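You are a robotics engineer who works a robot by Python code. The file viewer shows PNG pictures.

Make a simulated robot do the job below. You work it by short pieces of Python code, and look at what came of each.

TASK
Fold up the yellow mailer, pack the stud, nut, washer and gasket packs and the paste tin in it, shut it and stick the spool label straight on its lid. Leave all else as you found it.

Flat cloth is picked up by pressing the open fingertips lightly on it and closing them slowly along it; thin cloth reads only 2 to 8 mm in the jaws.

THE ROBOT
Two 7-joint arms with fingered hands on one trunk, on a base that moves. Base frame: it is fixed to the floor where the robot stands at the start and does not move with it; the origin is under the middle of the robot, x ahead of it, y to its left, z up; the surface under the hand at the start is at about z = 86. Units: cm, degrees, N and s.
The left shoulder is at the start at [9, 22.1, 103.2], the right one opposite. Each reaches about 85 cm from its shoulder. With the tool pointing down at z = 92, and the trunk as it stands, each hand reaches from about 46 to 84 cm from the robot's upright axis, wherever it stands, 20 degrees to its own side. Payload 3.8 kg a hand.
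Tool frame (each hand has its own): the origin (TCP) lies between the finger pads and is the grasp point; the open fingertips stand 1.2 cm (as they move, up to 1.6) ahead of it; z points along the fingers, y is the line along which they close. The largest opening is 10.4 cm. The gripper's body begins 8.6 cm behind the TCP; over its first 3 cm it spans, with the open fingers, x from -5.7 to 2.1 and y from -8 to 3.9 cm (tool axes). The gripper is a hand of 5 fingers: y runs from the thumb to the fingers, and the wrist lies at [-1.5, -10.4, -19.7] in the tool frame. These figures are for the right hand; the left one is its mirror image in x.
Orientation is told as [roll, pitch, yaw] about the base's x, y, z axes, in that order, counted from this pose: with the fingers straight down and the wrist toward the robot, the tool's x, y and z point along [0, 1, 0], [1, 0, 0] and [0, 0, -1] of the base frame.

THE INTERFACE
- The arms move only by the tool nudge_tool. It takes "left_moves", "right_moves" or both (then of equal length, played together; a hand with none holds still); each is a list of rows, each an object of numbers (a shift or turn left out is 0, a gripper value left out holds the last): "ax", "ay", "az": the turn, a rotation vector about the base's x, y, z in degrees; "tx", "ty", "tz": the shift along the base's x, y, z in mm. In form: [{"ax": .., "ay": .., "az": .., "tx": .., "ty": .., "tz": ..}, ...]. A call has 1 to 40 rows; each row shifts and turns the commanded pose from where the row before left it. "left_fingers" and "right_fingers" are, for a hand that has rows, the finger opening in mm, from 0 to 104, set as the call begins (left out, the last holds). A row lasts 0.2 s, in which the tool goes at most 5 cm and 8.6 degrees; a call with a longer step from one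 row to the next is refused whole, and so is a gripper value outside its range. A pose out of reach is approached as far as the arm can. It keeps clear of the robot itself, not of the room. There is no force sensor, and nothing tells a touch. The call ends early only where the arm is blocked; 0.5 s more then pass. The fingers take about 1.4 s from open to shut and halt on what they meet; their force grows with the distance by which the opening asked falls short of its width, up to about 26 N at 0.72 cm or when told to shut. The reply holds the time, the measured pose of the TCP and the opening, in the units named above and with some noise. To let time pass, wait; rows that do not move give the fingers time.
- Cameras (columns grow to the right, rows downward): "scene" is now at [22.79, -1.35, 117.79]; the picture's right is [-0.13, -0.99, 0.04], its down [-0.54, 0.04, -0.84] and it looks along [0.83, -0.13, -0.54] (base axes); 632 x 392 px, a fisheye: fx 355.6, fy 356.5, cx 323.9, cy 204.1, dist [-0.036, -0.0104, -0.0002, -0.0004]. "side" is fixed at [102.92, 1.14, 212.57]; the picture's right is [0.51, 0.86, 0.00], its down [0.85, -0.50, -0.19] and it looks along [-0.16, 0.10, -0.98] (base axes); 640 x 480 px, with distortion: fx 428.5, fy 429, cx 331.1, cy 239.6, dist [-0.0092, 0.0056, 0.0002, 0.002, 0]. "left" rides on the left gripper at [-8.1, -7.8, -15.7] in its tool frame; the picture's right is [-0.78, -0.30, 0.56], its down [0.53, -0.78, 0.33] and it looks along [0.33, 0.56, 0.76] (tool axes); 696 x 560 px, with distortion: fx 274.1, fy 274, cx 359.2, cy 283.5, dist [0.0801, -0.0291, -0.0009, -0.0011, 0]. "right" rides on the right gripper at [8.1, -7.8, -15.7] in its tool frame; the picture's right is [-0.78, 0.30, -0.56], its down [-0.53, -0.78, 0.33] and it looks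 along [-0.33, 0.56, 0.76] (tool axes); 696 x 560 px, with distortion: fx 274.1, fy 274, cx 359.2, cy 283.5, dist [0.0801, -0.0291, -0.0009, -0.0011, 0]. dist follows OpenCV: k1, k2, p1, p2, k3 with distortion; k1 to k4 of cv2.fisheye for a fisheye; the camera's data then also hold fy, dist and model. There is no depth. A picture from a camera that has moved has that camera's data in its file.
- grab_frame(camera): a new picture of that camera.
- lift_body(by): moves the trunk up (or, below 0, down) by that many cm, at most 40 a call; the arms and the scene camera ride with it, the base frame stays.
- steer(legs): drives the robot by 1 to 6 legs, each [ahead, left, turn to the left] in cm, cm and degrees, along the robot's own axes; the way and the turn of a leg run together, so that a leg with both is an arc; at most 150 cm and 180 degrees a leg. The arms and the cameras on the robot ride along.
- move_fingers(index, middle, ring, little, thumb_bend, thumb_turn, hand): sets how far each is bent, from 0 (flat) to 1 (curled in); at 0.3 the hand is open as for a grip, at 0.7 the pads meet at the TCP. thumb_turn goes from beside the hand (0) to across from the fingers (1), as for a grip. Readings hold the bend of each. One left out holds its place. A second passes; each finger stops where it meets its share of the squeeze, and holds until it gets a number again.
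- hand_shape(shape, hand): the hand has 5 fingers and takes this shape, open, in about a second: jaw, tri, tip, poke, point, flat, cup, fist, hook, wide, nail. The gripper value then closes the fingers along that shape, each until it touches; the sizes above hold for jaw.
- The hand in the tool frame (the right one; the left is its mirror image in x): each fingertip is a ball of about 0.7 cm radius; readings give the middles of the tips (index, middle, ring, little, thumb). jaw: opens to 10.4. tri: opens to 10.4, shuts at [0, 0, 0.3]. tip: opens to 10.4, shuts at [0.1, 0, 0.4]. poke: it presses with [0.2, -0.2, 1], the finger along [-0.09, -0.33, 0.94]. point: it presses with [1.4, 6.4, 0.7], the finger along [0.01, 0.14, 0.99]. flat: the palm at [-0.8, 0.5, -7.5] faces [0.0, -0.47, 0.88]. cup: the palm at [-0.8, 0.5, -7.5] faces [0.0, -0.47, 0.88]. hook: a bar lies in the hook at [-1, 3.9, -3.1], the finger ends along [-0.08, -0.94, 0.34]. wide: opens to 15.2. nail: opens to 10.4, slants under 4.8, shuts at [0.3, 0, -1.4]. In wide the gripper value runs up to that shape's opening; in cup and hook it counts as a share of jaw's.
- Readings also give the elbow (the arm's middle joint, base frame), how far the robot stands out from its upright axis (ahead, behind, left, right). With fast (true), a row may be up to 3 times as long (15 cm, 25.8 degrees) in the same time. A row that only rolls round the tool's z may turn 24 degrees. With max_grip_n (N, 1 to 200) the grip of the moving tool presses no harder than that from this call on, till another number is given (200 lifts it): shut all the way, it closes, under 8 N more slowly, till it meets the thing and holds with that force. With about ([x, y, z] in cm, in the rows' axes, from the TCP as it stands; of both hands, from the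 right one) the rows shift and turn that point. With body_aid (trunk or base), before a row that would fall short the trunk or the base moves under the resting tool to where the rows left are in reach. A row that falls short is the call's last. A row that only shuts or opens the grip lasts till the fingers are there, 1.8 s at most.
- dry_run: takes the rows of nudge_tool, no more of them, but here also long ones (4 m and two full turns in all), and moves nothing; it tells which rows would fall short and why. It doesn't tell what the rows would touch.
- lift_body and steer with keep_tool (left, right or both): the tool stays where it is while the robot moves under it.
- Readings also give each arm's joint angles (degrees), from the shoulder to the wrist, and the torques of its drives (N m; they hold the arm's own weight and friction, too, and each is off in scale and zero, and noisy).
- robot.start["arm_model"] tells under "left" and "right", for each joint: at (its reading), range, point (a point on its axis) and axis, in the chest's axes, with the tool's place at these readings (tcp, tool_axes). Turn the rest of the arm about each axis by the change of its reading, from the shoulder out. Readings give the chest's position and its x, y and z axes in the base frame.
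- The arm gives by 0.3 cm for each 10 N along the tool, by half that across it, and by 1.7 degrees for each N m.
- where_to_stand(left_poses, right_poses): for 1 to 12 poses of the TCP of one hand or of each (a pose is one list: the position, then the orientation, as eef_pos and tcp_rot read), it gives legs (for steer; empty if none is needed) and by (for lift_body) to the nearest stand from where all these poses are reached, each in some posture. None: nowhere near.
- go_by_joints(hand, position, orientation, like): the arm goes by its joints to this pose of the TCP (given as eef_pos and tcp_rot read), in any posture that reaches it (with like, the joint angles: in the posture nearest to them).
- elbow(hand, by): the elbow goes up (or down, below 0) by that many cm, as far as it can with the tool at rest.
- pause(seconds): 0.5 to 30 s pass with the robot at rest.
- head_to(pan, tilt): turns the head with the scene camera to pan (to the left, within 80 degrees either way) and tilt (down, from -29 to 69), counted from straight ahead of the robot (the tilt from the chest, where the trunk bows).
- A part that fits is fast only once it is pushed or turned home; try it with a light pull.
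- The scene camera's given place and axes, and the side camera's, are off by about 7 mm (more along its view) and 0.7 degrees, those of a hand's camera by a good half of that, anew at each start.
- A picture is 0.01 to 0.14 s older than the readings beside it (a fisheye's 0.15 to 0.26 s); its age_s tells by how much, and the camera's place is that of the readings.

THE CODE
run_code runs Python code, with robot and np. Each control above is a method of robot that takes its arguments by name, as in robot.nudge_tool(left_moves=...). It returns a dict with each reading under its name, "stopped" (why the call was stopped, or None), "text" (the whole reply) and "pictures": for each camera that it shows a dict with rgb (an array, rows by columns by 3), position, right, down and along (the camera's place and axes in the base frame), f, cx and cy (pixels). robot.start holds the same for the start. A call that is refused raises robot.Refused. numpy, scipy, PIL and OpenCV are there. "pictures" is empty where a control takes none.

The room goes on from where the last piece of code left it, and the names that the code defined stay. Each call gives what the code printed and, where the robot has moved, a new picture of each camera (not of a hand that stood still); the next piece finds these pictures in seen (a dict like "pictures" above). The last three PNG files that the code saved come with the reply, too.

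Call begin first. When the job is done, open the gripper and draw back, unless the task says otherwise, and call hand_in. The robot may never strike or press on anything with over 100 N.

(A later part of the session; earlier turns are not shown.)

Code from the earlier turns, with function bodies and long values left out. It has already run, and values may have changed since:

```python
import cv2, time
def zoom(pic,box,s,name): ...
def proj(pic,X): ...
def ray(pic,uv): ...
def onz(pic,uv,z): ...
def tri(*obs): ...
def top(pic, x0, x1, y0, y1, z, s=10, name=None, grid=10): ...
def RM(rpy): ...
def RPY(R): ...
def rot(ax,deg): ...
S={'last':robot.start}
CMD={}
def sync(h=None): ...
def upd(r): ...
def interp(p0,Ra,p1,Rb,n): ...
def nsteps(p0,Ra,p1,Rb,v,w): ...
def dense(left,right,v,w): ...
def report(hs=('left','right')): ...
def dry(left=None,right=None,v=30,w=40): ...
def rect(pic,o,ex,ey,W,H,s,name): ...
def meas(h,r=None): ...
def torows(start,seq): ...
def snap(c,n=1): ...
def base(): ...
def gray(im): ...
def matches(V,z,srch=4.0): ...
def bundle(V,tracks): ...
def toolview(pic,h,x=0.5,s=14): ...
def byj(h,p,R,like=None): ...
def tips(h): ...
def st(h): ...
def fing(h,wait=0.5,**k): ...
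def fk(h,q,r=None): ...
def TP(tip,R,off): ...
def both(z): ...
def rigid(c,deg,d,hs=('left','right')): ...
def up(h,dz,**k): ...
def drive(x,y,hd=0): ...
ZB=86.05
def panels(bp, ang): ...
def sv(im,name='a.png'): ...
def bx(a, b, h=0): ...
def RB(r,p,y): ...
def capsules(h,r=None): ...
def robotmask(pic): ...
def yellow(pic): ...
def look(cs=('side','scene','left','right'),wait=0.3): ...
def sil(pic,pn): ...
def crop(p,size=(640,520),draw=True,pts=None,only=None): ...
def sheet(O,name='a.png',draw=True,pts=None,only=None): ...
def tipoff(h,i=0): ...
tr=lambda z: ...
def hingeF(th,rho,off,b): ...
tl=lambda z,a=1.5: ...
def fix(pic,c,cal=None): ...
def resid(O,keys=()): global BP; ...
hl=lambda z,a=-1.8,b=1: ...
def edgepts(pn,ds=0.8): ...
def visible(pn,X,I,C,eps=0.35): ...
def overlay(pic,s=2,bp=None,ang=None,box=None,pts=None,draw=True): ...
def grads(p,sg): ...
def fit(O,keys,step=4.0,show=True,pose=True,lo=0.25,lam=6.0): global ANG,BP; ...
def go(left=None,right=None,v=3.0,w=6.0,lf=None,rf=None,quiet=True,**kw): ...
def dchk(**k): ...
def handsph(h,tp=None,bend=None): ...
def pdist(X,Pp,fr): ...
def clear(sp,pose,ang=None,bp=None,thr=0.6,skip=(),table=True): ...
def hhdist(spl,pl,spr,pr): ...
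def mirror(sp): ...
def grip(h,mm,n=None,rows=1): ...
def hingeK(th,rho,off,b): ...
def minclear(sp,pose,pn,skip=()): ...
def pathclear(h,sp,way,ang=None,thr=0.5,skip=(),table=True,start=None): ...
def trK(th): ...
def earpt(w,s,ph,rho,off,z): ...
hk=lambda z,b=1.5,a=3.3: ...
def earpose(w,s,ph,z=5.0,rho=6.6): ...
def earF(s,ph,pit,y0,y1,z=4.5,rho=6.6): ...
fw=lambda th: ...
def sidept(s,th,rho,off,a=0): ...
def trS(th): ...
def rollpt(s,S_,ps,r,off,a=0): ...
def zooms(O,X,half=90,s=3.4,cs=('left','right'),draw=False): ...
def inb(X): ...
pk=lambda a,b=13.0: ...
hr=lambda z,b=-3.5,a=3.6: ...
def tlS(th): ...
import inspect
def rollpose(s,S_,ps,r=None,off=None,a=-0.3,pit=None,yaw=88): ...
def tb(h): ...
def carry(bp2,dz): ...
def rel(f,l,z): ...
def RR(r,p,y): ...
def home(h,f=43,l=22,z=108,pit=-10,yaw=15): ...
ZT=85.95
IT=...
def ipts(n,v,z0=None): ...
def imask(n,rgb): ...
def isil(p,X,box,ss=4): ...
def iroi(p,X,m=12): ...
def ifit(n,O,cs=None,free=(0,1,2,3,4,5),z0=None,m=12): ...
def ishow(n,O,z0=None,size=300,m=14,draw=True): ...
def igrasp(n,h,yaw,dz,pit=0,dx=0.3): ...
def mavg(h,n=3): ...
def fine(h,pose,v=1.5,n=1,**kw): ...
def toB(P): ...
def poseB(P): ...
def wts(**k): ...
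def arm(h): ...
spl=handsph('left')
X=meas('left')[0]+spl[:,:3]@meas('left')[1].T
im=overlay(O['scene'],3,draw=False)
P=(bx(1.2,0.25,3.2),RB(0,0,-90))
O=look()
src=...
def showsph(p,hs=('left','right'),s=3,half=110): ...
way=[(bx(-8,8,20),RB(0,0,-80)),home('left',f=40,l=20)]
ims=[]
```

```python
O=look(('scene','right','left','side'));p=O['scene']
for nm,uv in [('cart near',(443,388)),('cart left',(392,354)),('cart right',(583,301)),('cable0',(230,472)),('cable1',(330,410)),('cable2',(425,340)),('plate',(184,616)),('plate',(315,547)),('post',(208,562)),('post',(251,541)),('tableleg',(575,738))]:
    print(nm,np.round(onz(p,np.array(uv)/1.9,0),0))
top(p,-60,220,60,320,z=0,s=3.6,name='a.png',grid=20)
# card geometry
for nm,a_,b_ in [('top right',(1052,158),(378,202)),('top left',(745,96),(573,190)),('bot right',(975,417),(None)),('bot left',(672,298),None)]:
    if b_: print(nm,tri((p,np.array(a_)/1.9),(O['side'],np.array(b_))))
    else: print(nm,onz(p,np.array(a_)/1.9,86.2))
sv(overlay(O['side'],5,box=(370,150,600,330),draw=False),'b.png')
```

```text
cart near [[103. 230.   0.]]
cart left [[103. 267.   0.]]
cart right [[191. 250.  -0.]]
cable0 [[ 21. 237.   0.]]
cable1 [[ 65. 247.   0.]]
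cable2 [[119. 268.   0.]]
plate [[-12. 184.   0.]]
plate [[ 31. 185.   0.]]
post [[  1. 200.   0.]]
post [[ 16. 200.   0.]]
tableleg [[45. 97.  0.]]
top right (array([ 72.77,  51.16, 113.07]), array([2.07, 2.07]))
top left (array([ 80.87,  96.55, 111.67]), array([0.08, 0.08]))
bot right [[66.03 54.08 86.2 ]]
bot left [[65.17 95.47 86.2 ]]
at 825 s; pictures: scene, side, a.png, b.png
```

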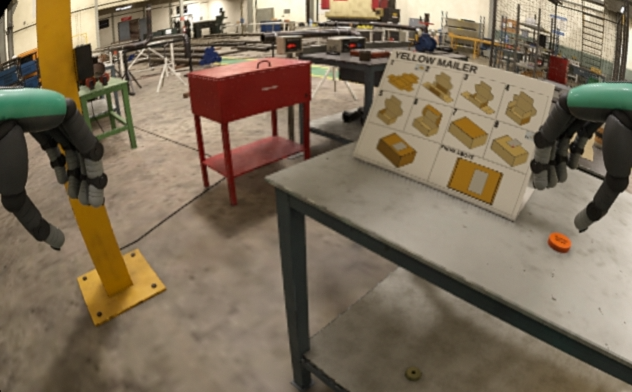

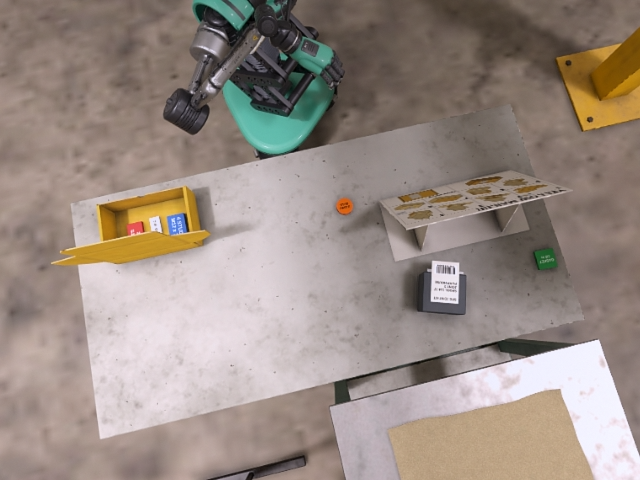

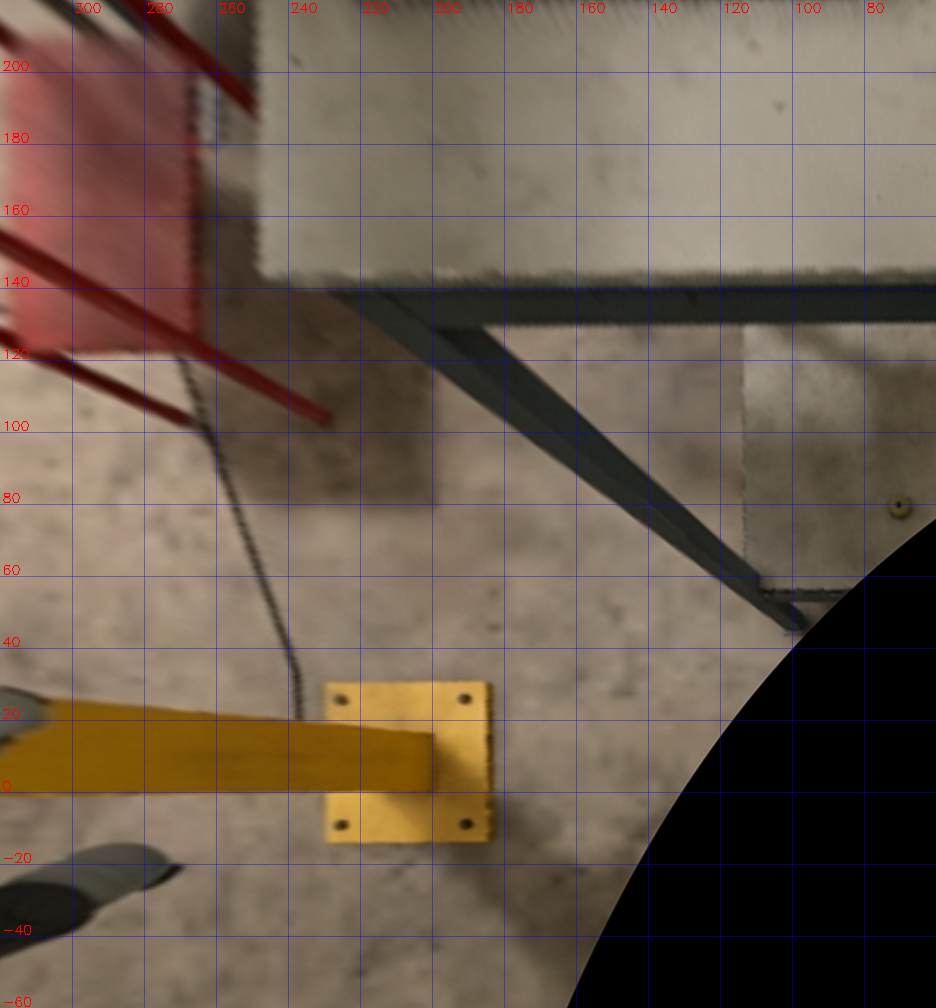

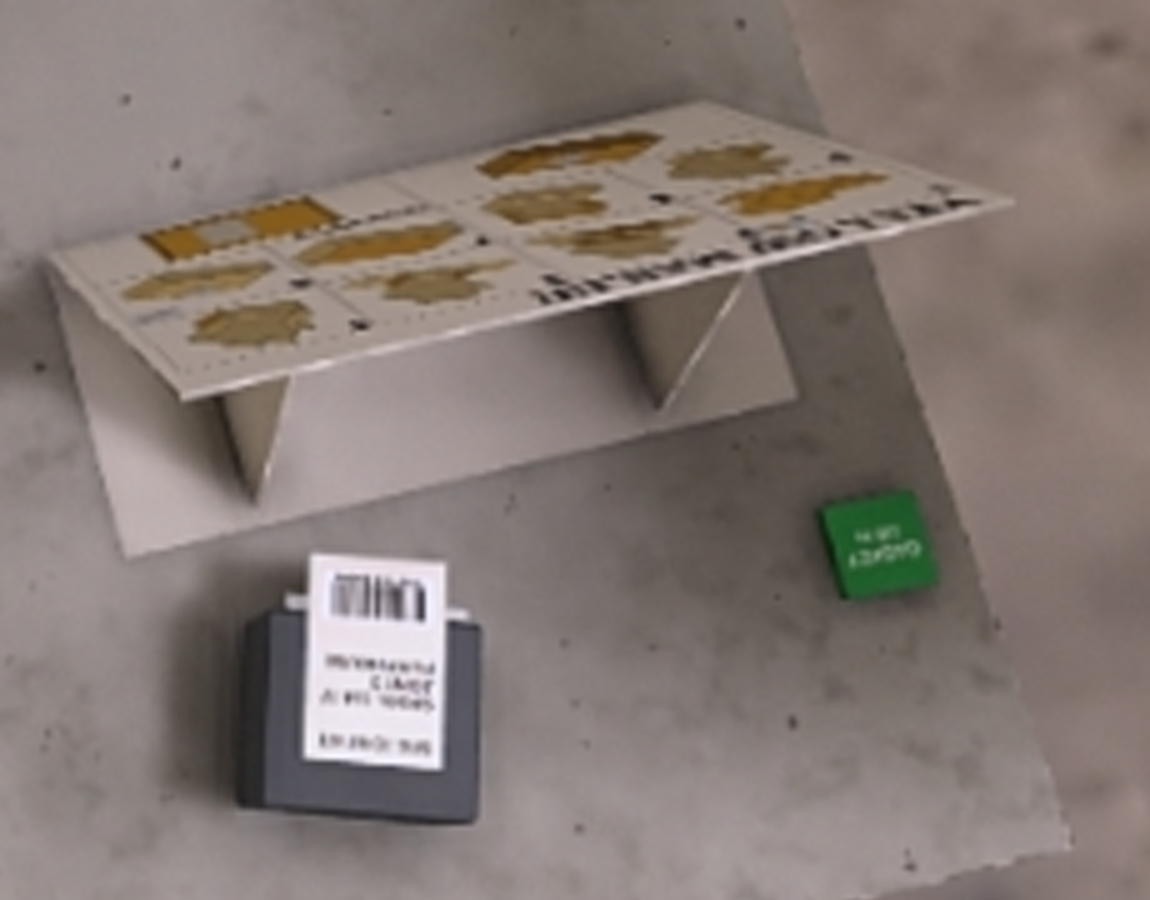

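```python
wl=home('left',f=42,l=20,z=122,pit=-35);wr=home('right',f=42,l=20,z=122,pit=-35)
print(dry(left=wl,right=wr));go(left=wl,right=wr,v=4,w=8);arm('left');arm('right');print(S['last']['stands out'])
drive(-8,75,0)
upd(robot.head_to(pan=0,tilt=30))
O=look(('scene','side'));sv(overlay(O['scene'],2,draw=False),'a.png')
drive(3,124,-60)
```

```text
every row is in reach
left fingertips at the last pose, as now bent (base frame): [[27.8, 69.7, 123.2], [27.4, 71.4, 123.2], [26.8, 72.9, 123.5], [26.0, 74.2, 124.6], [23.5, 69.4, 120.3]]
right fingertips at the last pose, as now bent (base frame): [[45.4, 36.6, 123.2], [46.5, 35.3, 123.2], [47.5, 34.0, 123.5], [48.1, 32.5, 124.6], [42.3, 32.9, 120.0]]
left shoulder [-22.   51.5 105.3] elbow [-36.3  76.6 110. ] wrist [-14.8  65.5 132.2]
right shoulder [  9.2  20.2 105.3] elbow [ 35.6   8.2 109.2] wrist [ 22.9  28.  132.2]
[46.7, 36.3, 57.4, 56.9]
base [-7.87 74.38  0.  ] [46.8, 39.0, 57.4, 56.8]
base [  3.   124.06 -60.6 ] [46.8, 38.9, 57.4, 56.8]
at 839 s; pictures: scene, right, left, side, a.png
```

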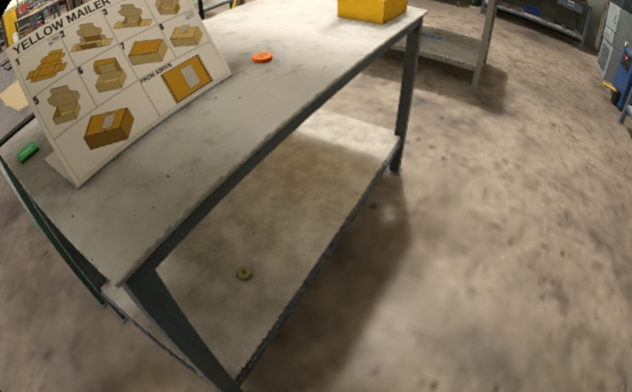

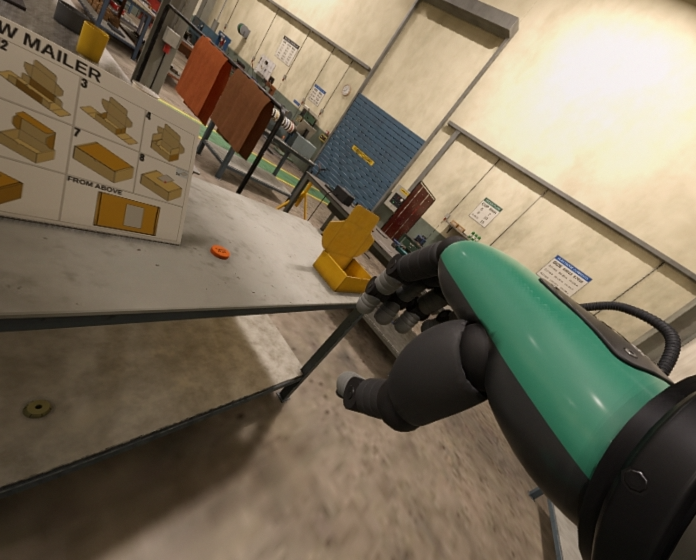

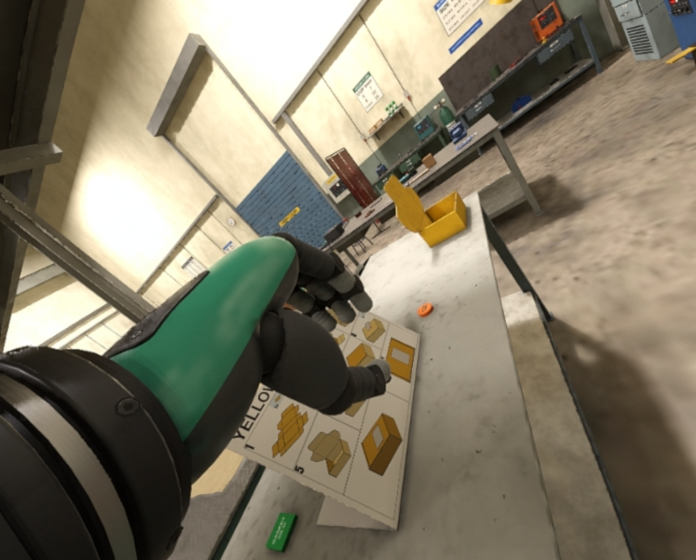

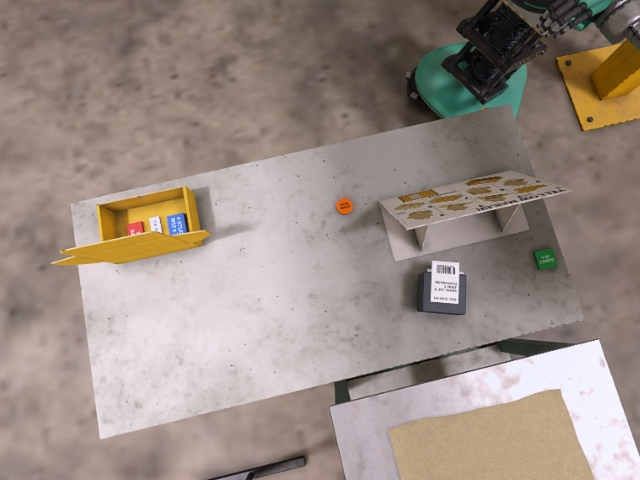

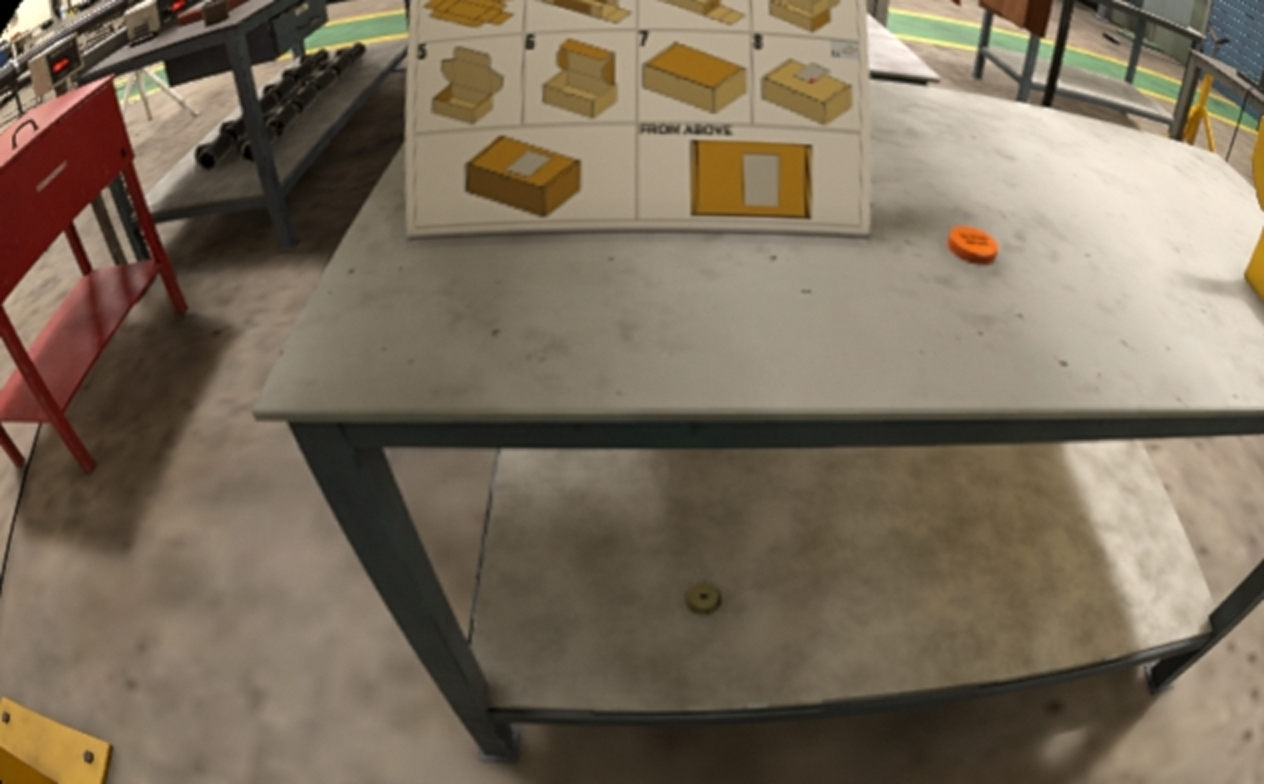

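```python
O=look(('scene',));print(onz(O['scene'],np.array([121,287]),85.95))
drive(30,146,base()[2])
drive(45,146,-90)
O=look(('scene',));print(S['last']['stands out'])
drive(82,143,-90)
upd(robot.head_to(pan=10,tilt=25))
O=look();sv(overlay(O['scene'],2,draw=False,pts=np.array([[44.3,103.5,85.95],[114,103.5,85.95],[94.5,97.3,87]])),'a.png')
```

```text
[[ 41.86 102.86  85.95]]
base [ 29.84 146.09 -60.4 ] [46.8, 36.7, 57.4, 56.8]
base [ 45.04 145.74 -90.6 ] [46.8, 35.5, 57.4, 56.8]
[46.8, 35.5, 57.4, 56.8]
base [ 82.08 143.18 -90.4 ] [46.8, 35.1, 57.4, 56.8]
at 850 s; pictures: scene, right, left, side, a.png
```

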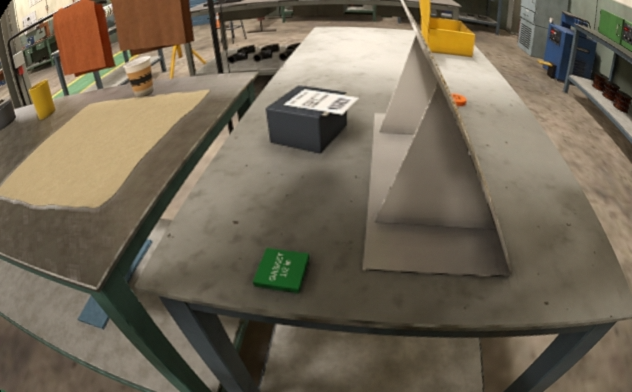

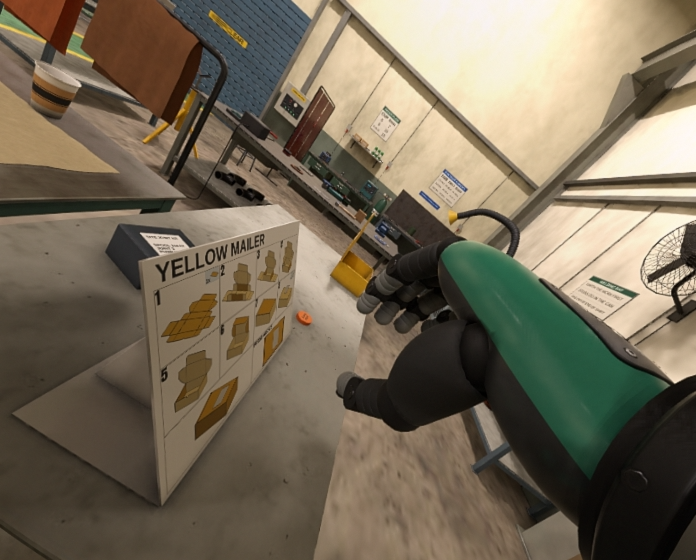

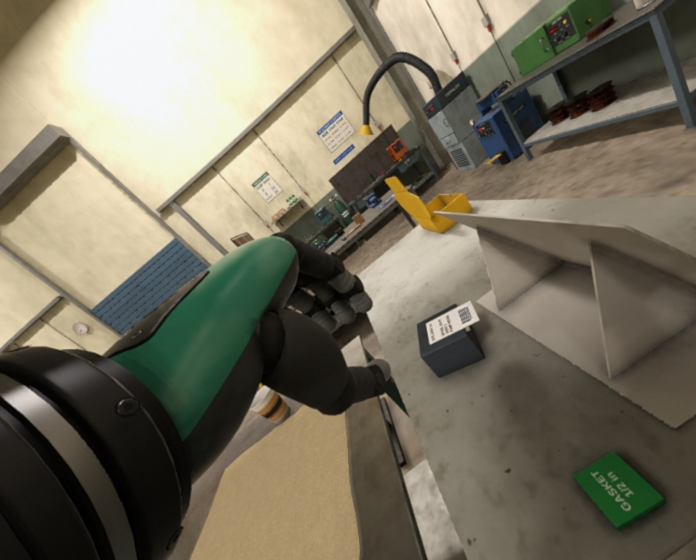

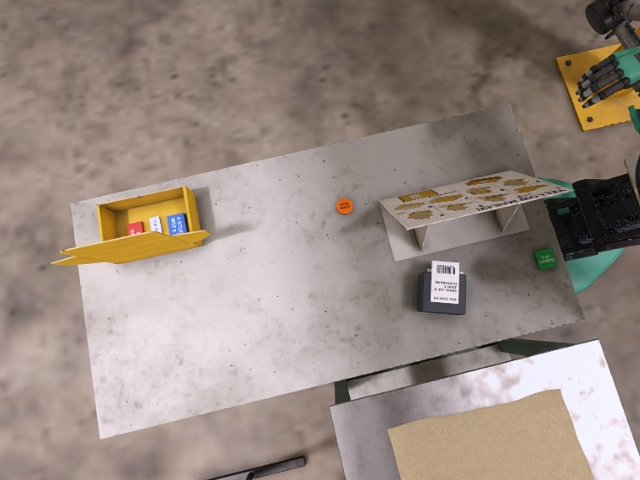

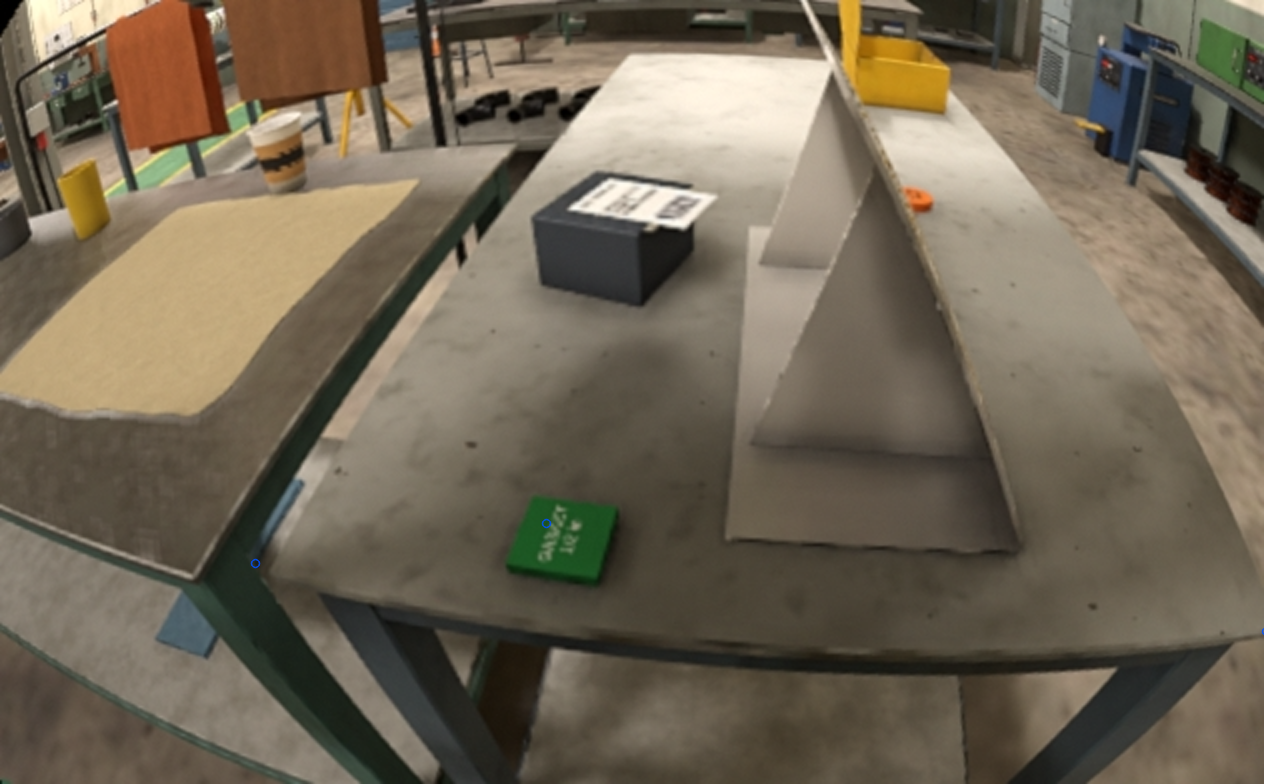

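```python
IT['gask'][:2]=[93.7,98.3];ifit('gask',O,cs=('scene','left'),m=16)
a=ishow('gask',{c:O[c] for c in('scene','left')},size=400)
way=[(np.array([103,92,112.]),RM([0,-30,-95])),(np.array([100,72,103.]),RM([0,-30,-90]))]
print(dry(left=way));go(left=way,v=4,w=8);arm('left')
OL=look(('scene','left','side'))
sv(a,'a.png')
sv(np.hstack([zooms(OL,np.array([92,68,92.]),half=45,s=7,cs=('scene',)),zooms(OL,np.array([92,68,92.]),half=126,s=2.5,cs=('left',))]),'b.png')
```

```text
gask [93.42, 97.81, -2.03, 5.74, 5.68, 0.79] loss 18.63 2
every row is in reach
left fingertips at the last pose, as now bent (base frame): [[115.7, 36.5, 104.1], [117.3, 36.0, 104.1], [118.9, 35.7, 104.4], [120.5, 35.6, 105.5], [117.6, 40.6, 101.6]]
left shoulder [103.9 134.7 105.1] elbow [123.8 112.9 104.8] wrist [101.6  90.9 115.1]
at 854 s; pictures: scene, left, side, a.png, b.png
```

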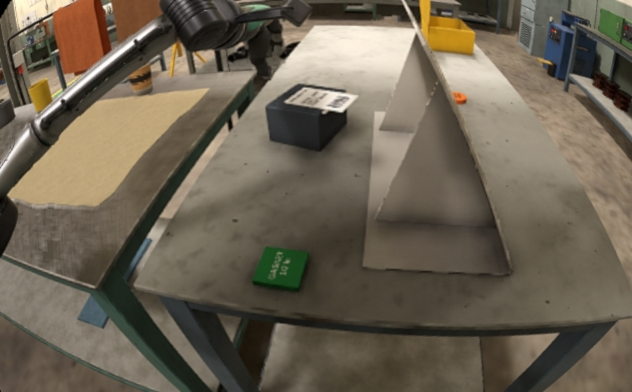

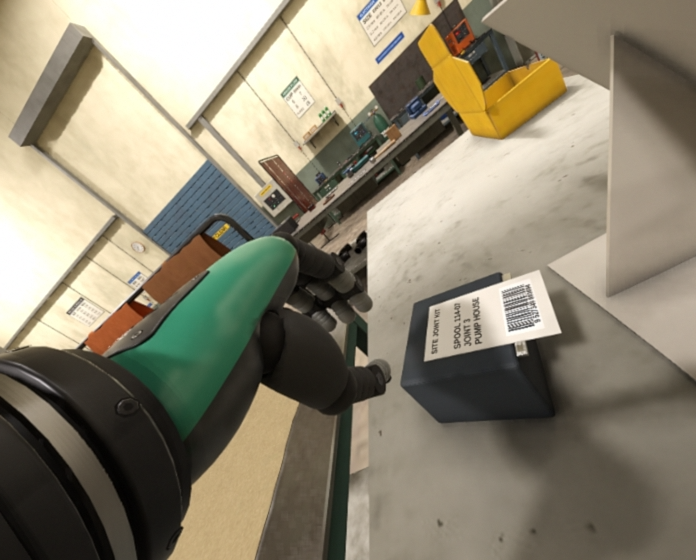

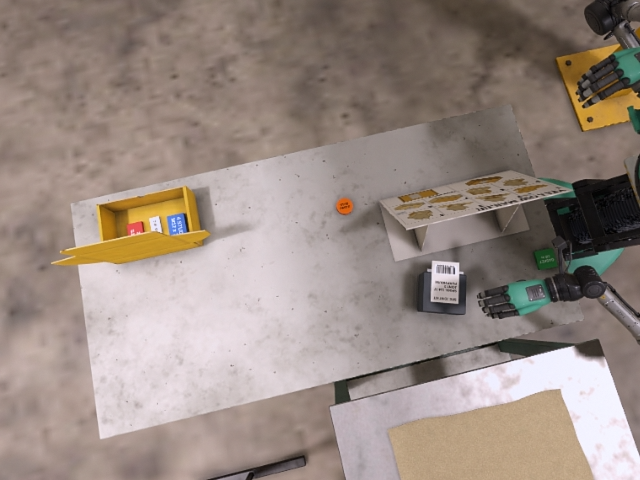

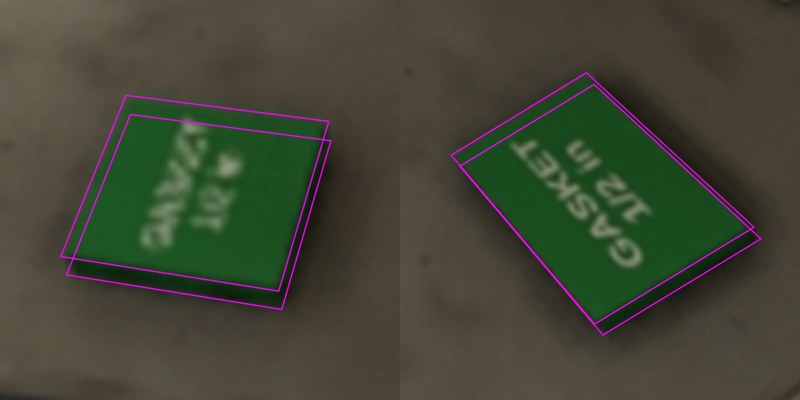

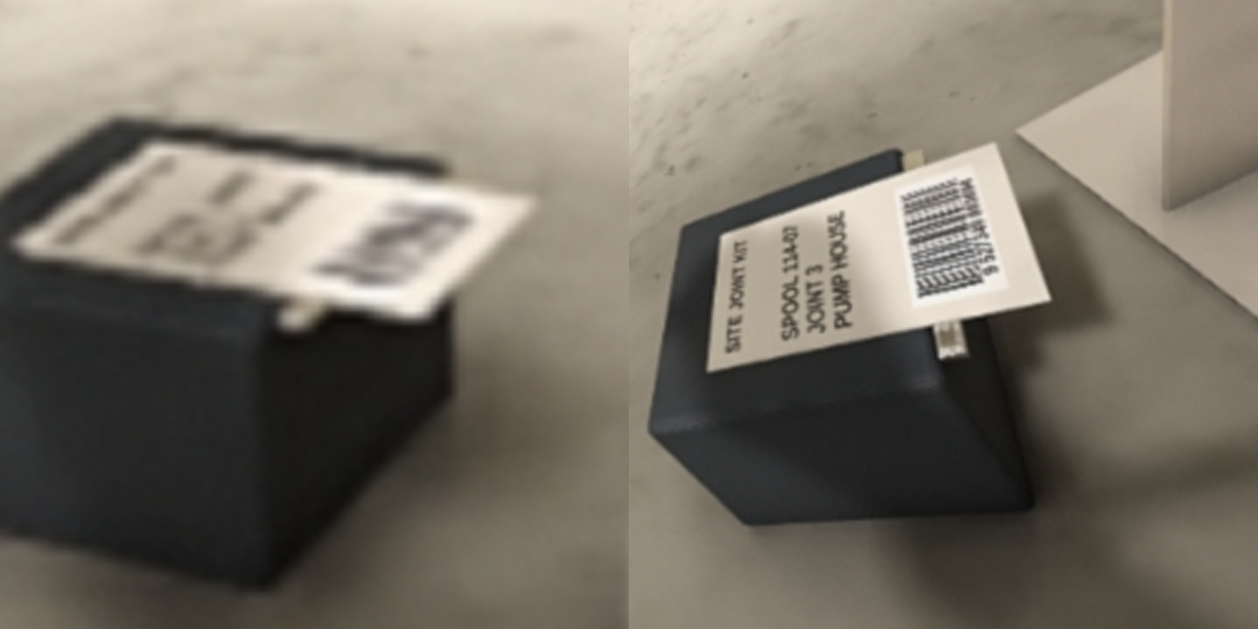

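```python
go(left=(np.array([101,80,97.]),RM([0,-40,-115])),v=3,w=6)
OL2=look(('left',))
sv(overlay(OL2['left'],3,box=(330,130,696,430),draw=False),'a.png')
sv(overlay(OL['left'],4,box=(380,220,660,440),draw=False),'b.png')
arm('left')
```

```text
left shoulder [103.9 134.7 105.1] elbow [131.2 124.  102.6] wrist [111.   98.1 105.7]
at 856 s; pictures: scene, left, side, a.png, b.png
```

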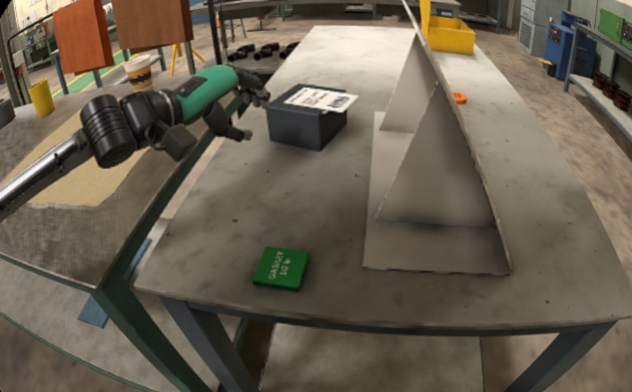

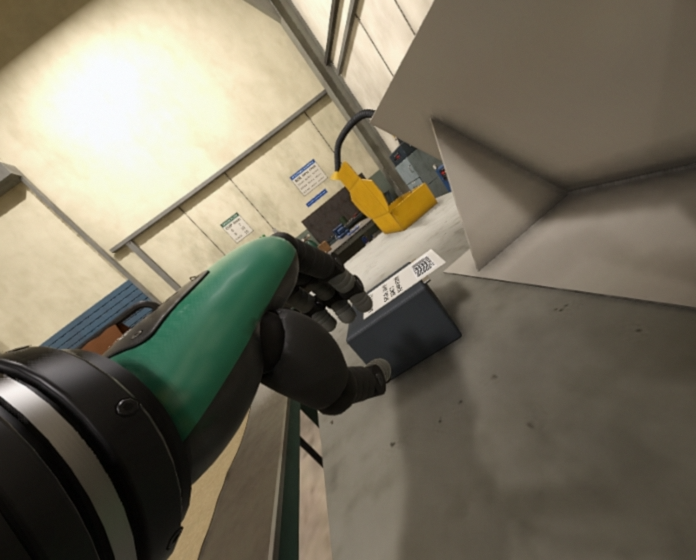

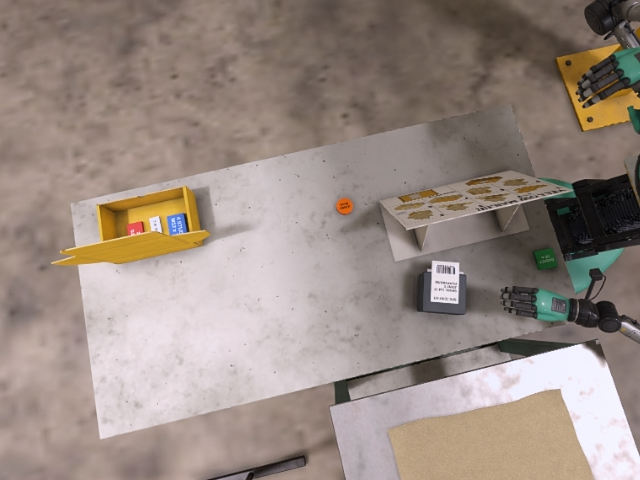

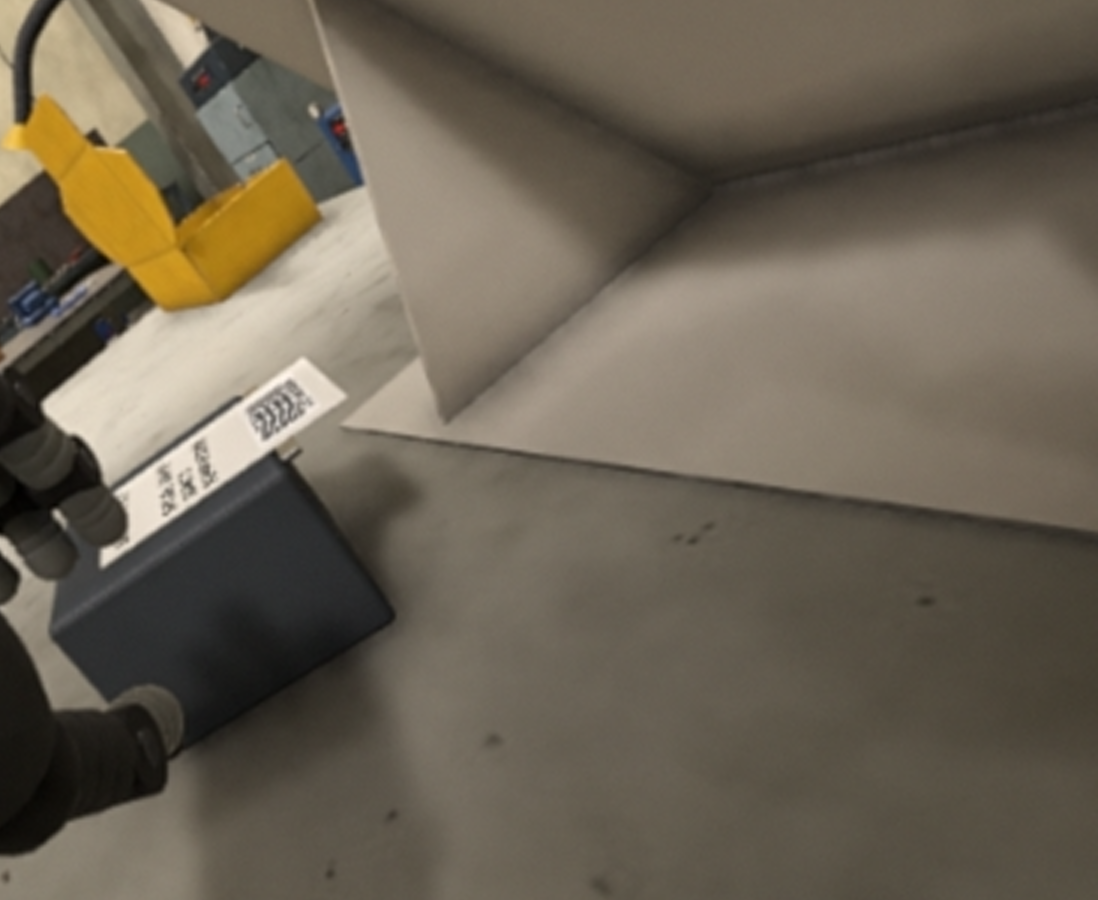

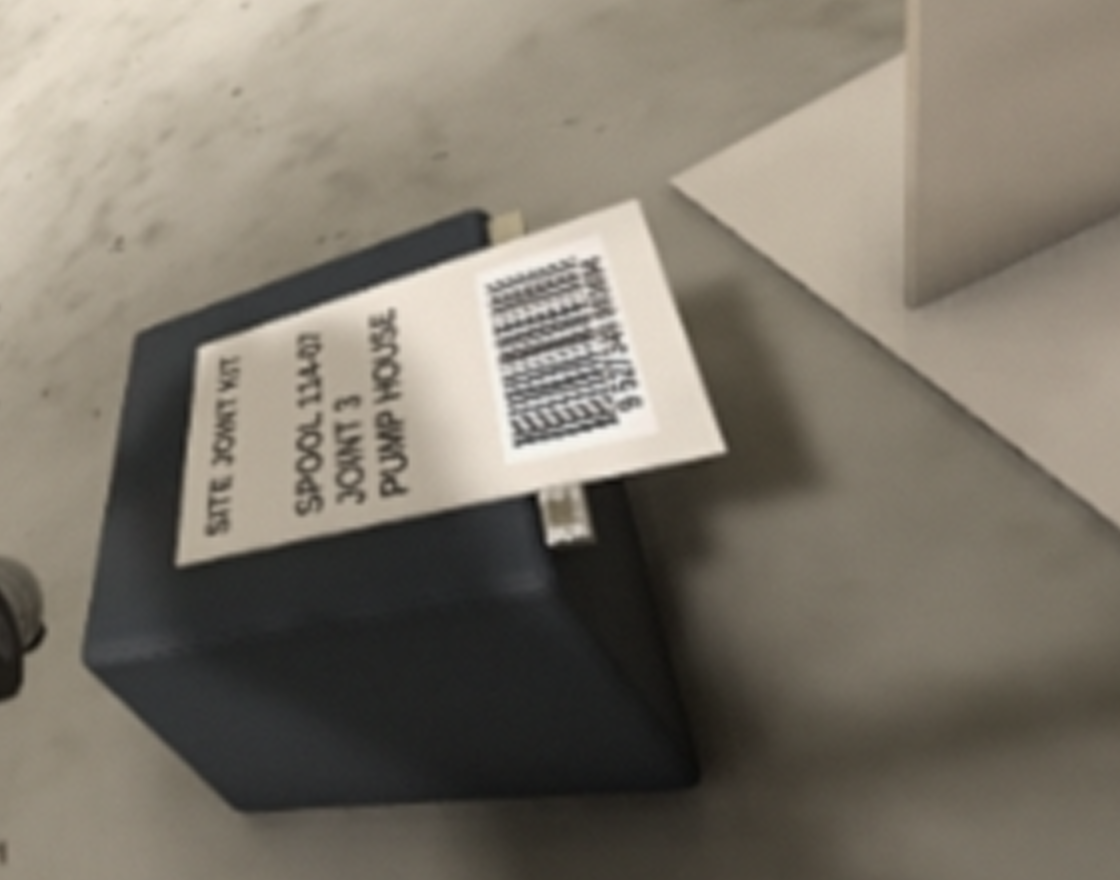

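```python
pa,pb=OL2['left'],OL['left']
ua=lambda u:np.array(u)/3+[330,130]-0.33;ub=lambda u:np.array(u)/4+[380,220]-0.375
LP={}
for nm,a_,b_ in [('free far',(303,357),(639,199)),('free near',(347,397),(727,452)),('back near',(100,568),(177,567)),('bar near',(301,452),(593,541)),('disp top front near',(283,462),(553,590)),('disp bot front near',(394,617),(697,782)),('disp top back near',(51,634),(85,660)),('card base corner',(342,427),(671,183)),('strut foot',(445,422),(910,308))]:
    X,e=tri((pa,ua(a_)),(pb,ub(b_)));LP[nm]=X;print(nm,X.round(2),e.round(2))
z=LP['free near'][2];print(onz(pb,ub((196,347)),z))
yw=IT['gask'][2]-90
P=igrasp('gask','left',yw,7);P1=(P[0]+[5,3,0],P[1])
print(dry(left=[(np.array([102,92,100.]),RM([0,-20,-100])),P1,P,igrasp('gask','left',yw,1.2)]))
go(left=[(np.array([102,92,100.]),RM([0,-20,-100])),P1],v=3,lf=78,max_grip_n=200)
O=look(('scene','left'));ifit('gask',O,cs=('left',),free=(0,1,2,3,4));sv(ishow('gask',O,size=500,m=30),'a.png');arm('left')
```

```text
free far [87.04 62.92 93.39] [0.04 0.04]
free near [89.38 70.23 93.4 ] [0.04 0.04]
back near [100.3   66.85  93.46] [0.05 0.05]
bar near [92.11 70.61 93.11] [0.06 0.06]
disp top front near [93.15 71.69 93.71] [0.05 0.05]
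disp bot front near [93.21 71.17 86.06] [0.06 0.06]
disp top back near [103.38  67.87  93.12] [0.08 0.08]
card base corner [84.12 53.76 85.77] [0.08 0.08]
strut foot [83.15 62.52 86.18] [0.07 0.07]
[[98.13 59.27 93.4 ]]
every row is in reach
left fingertips at the last pose, as now bent (base frame): [[116.8, 63.1, 86.9], [118.4, 62.5, 86.9], [119.9, 62.0, 87.3], [121.2, 61.3, 88.5], [119.1, 67.7, 87.0]]
gask [93.52, 97.52, -1.95, 5.76, 5.71, 0.79] loss 6.85 1
left shoulder [104.1 134.7 105.1] elbow [130.3 122.2 106. ] wrist [100.  111.2 112.8]
at 858 s; pictures: scene, left, side, a.png
```

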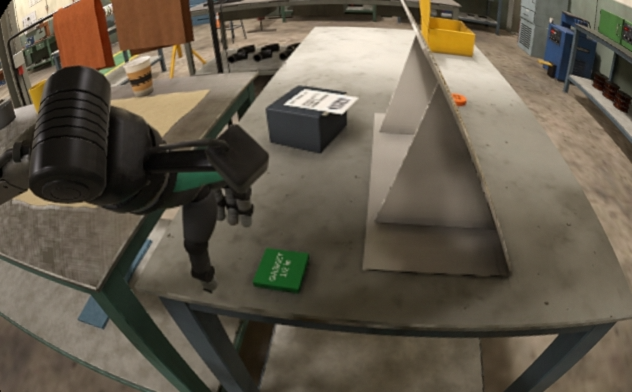

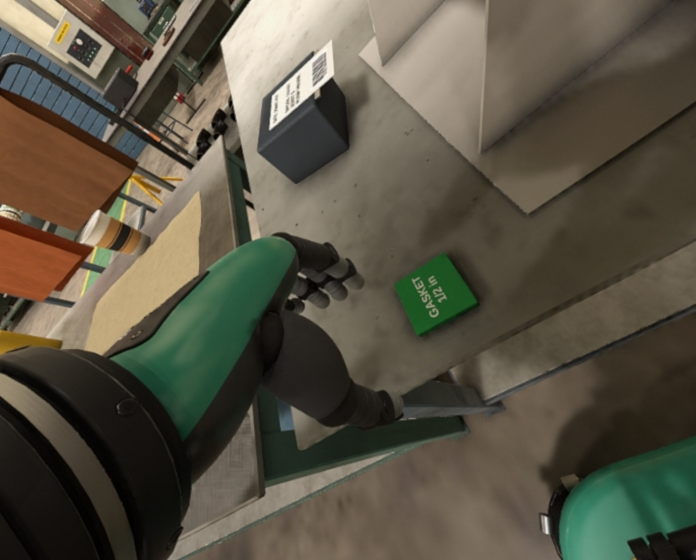

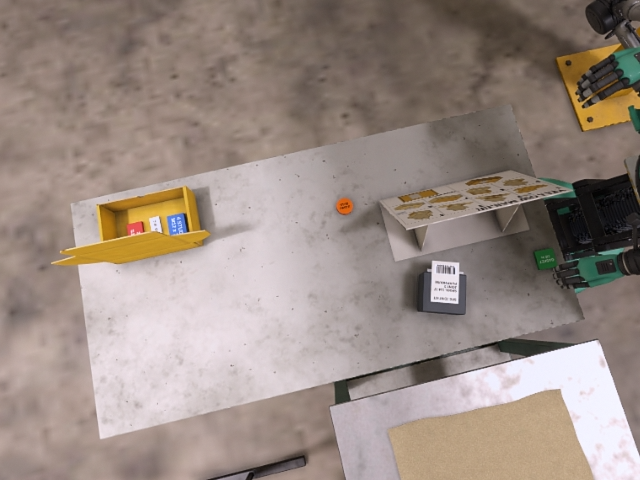

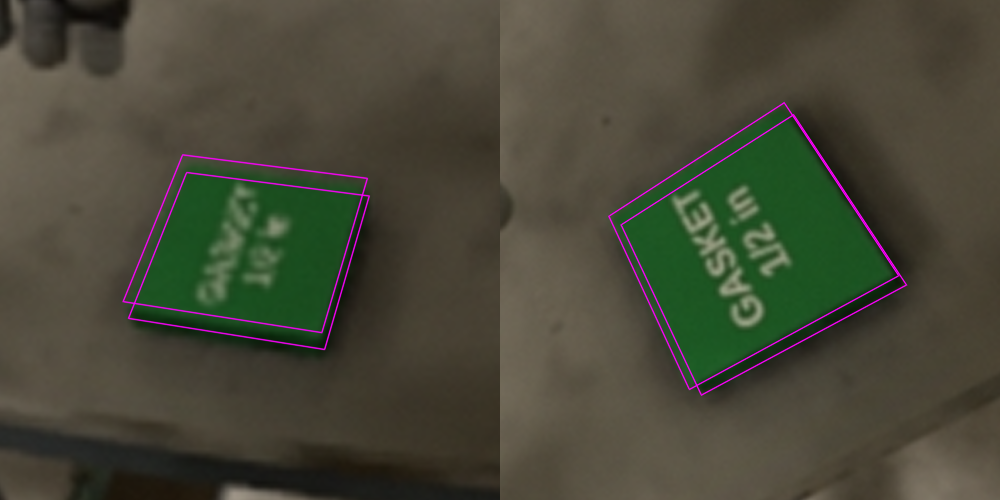

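```python
yw=IT['gask'][2]-90
go(left=igrasp('gask','left',yw,5,dx=0.5),v=2,lf=74)
P=igrasp('gask','left',yw,2.6,dx=0.5);d=fine('left',P)
go(left=(CMD['left'][0]-[0,0,1.42],P[1]),v=0.6)
print(mavg('left',2)-[0,0,ZT]);report(['left'])
grip('left',61,n=14,rows=2);grip('left',35,rows=4)
go(left=(CMD['left'][0]+[0,0,3],P[1]),v=0.8)
O=look(('scene','left'));sv(ishow('gask',O,size=500,m=40,draw=False),'a.png');report(['left'])
```

```text
fine err [ 0.05 -0.02  0.17]
[93.06 97.52  1.22]
left pos [93.06 97.53 87.17] rpy [  0.    0.2 -91.9] err [-0.03 -0.04  0.19] ang 0.2 open 7.21 q [95.8, 56.4, -77.5, 136.9, 54.2, -88.6, 76.6]
left open 6.12 [0.46, 0.46, 0.46, 0.47, 0.48, 0.99] [[-0.54, 3.73, 0.43], [1.17, 3.74, 0.35], [2.68, 3.85, -0.01], [4.16, 4.0, -1.25], [0.0, -3.76, 0.22]]
left open 5.03 [0.5, 0.5, 0.5, 0.55, 0.51, 1.0] [[-0.67, 3.36, 0.4], [1.09, 3.31, 0.37], [2.76, 3.17, 0.0], [4.17, 2.92, -1.2], [-0.07, -3.2, 0.29]]
left pos [93.01 97.54 90.2 ] rpy [  0.    0.2 -91.9] err [-0.08 -0.03  0.22] ang 0.2 open 5.03 q [98.5, 55.7, -73.9, 136.3, 59.2, -91.4, 75.3]
at 869 s; pictures: scene, left, side, a.png
```

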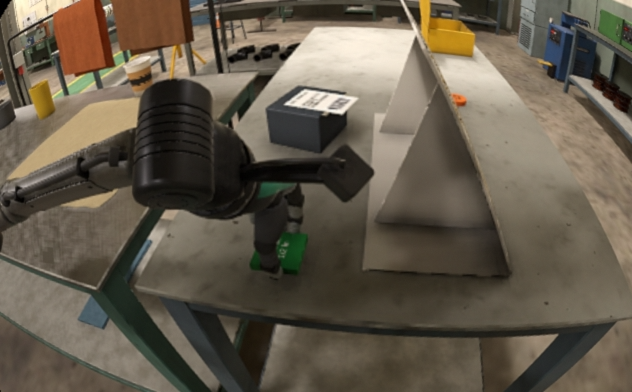

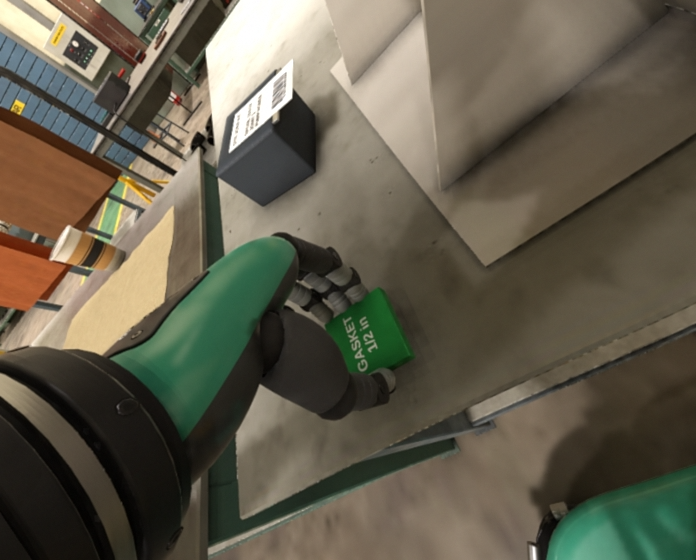

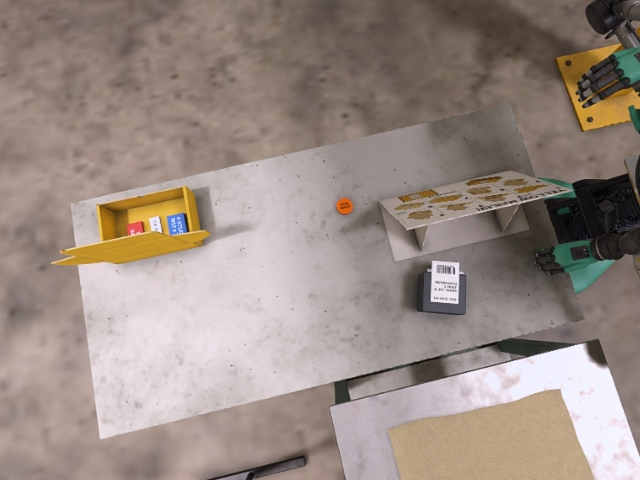

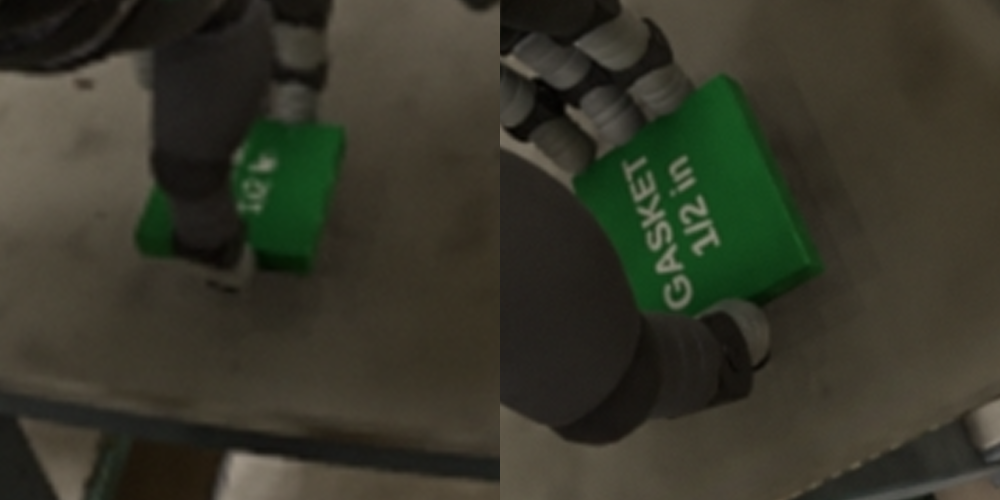

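```python
way=[(np.array([100,97,100.]),RM([0,0,-92])),home('left',f=44,l=20,z=120,pit=-20)]
dchk(left=way);go(left=way,v=3,w=5);report(['left'])
drive(45,146,base()[2]);drive(45,146,-60);drive(30,146,base()[2]);drive(3,124,base()[2])
report(['left'])
drive(-5,110,0)
drive(0,20,0)
upd(robot.head_to(pan=-15,tilt=33))
O=look();report(['left']);sheet(O)
```

```text
left pos [101.81  98.95 120.15] rpy [   0.   -19.9 -105.5] err [ 0.05 -0.09  0.15] ang 0.1 open 4.92 q [120.1, 65.1, -45.6, 120.5, 87.9, -94.2, 40.7]
base [ 44.47 146.31 -90.4 ] [49.7, 35.5, 55.6, 56.7]
base [ 45.24 145.98 -60.1 ] [49.7, 39.0, 55.3, 56.9]
base [ 29.67 145.75 -60.1 ] [49.7, 36.6, 55.4, 56.9]
base [  3.51 124.25 -60.1 ] [49.7, 38.8, 55.4, 56.9]
left pos [ 42.98  96.14 120.09] rpy [ -0.1 -19.9 -75.1] err [0. 0. 0.] ang 0.0 open 4.93 q [120.1, 65.0, -45.6, 120.5, 87.8, -94.2, 40.8]
base [ -4.9 110.1   0.4] [49.7, 39.3, 55.4, 56.9]
base [ 0.73 19.82  1.1 ] [49.7, 39.2, 55.5, 56.8]
left pos [ 44.39  41.1  120.2 ] rpy [  0.1 -20.  -14.1] err [ 0.18 -0.07  0.07] ang 0.1 open 4.97 q [120.1, 65.0, -45.6, 120.5, 87.8, -94.2, 40.8]
at 893 s; pictures: scene, right, left, side, a.png
```

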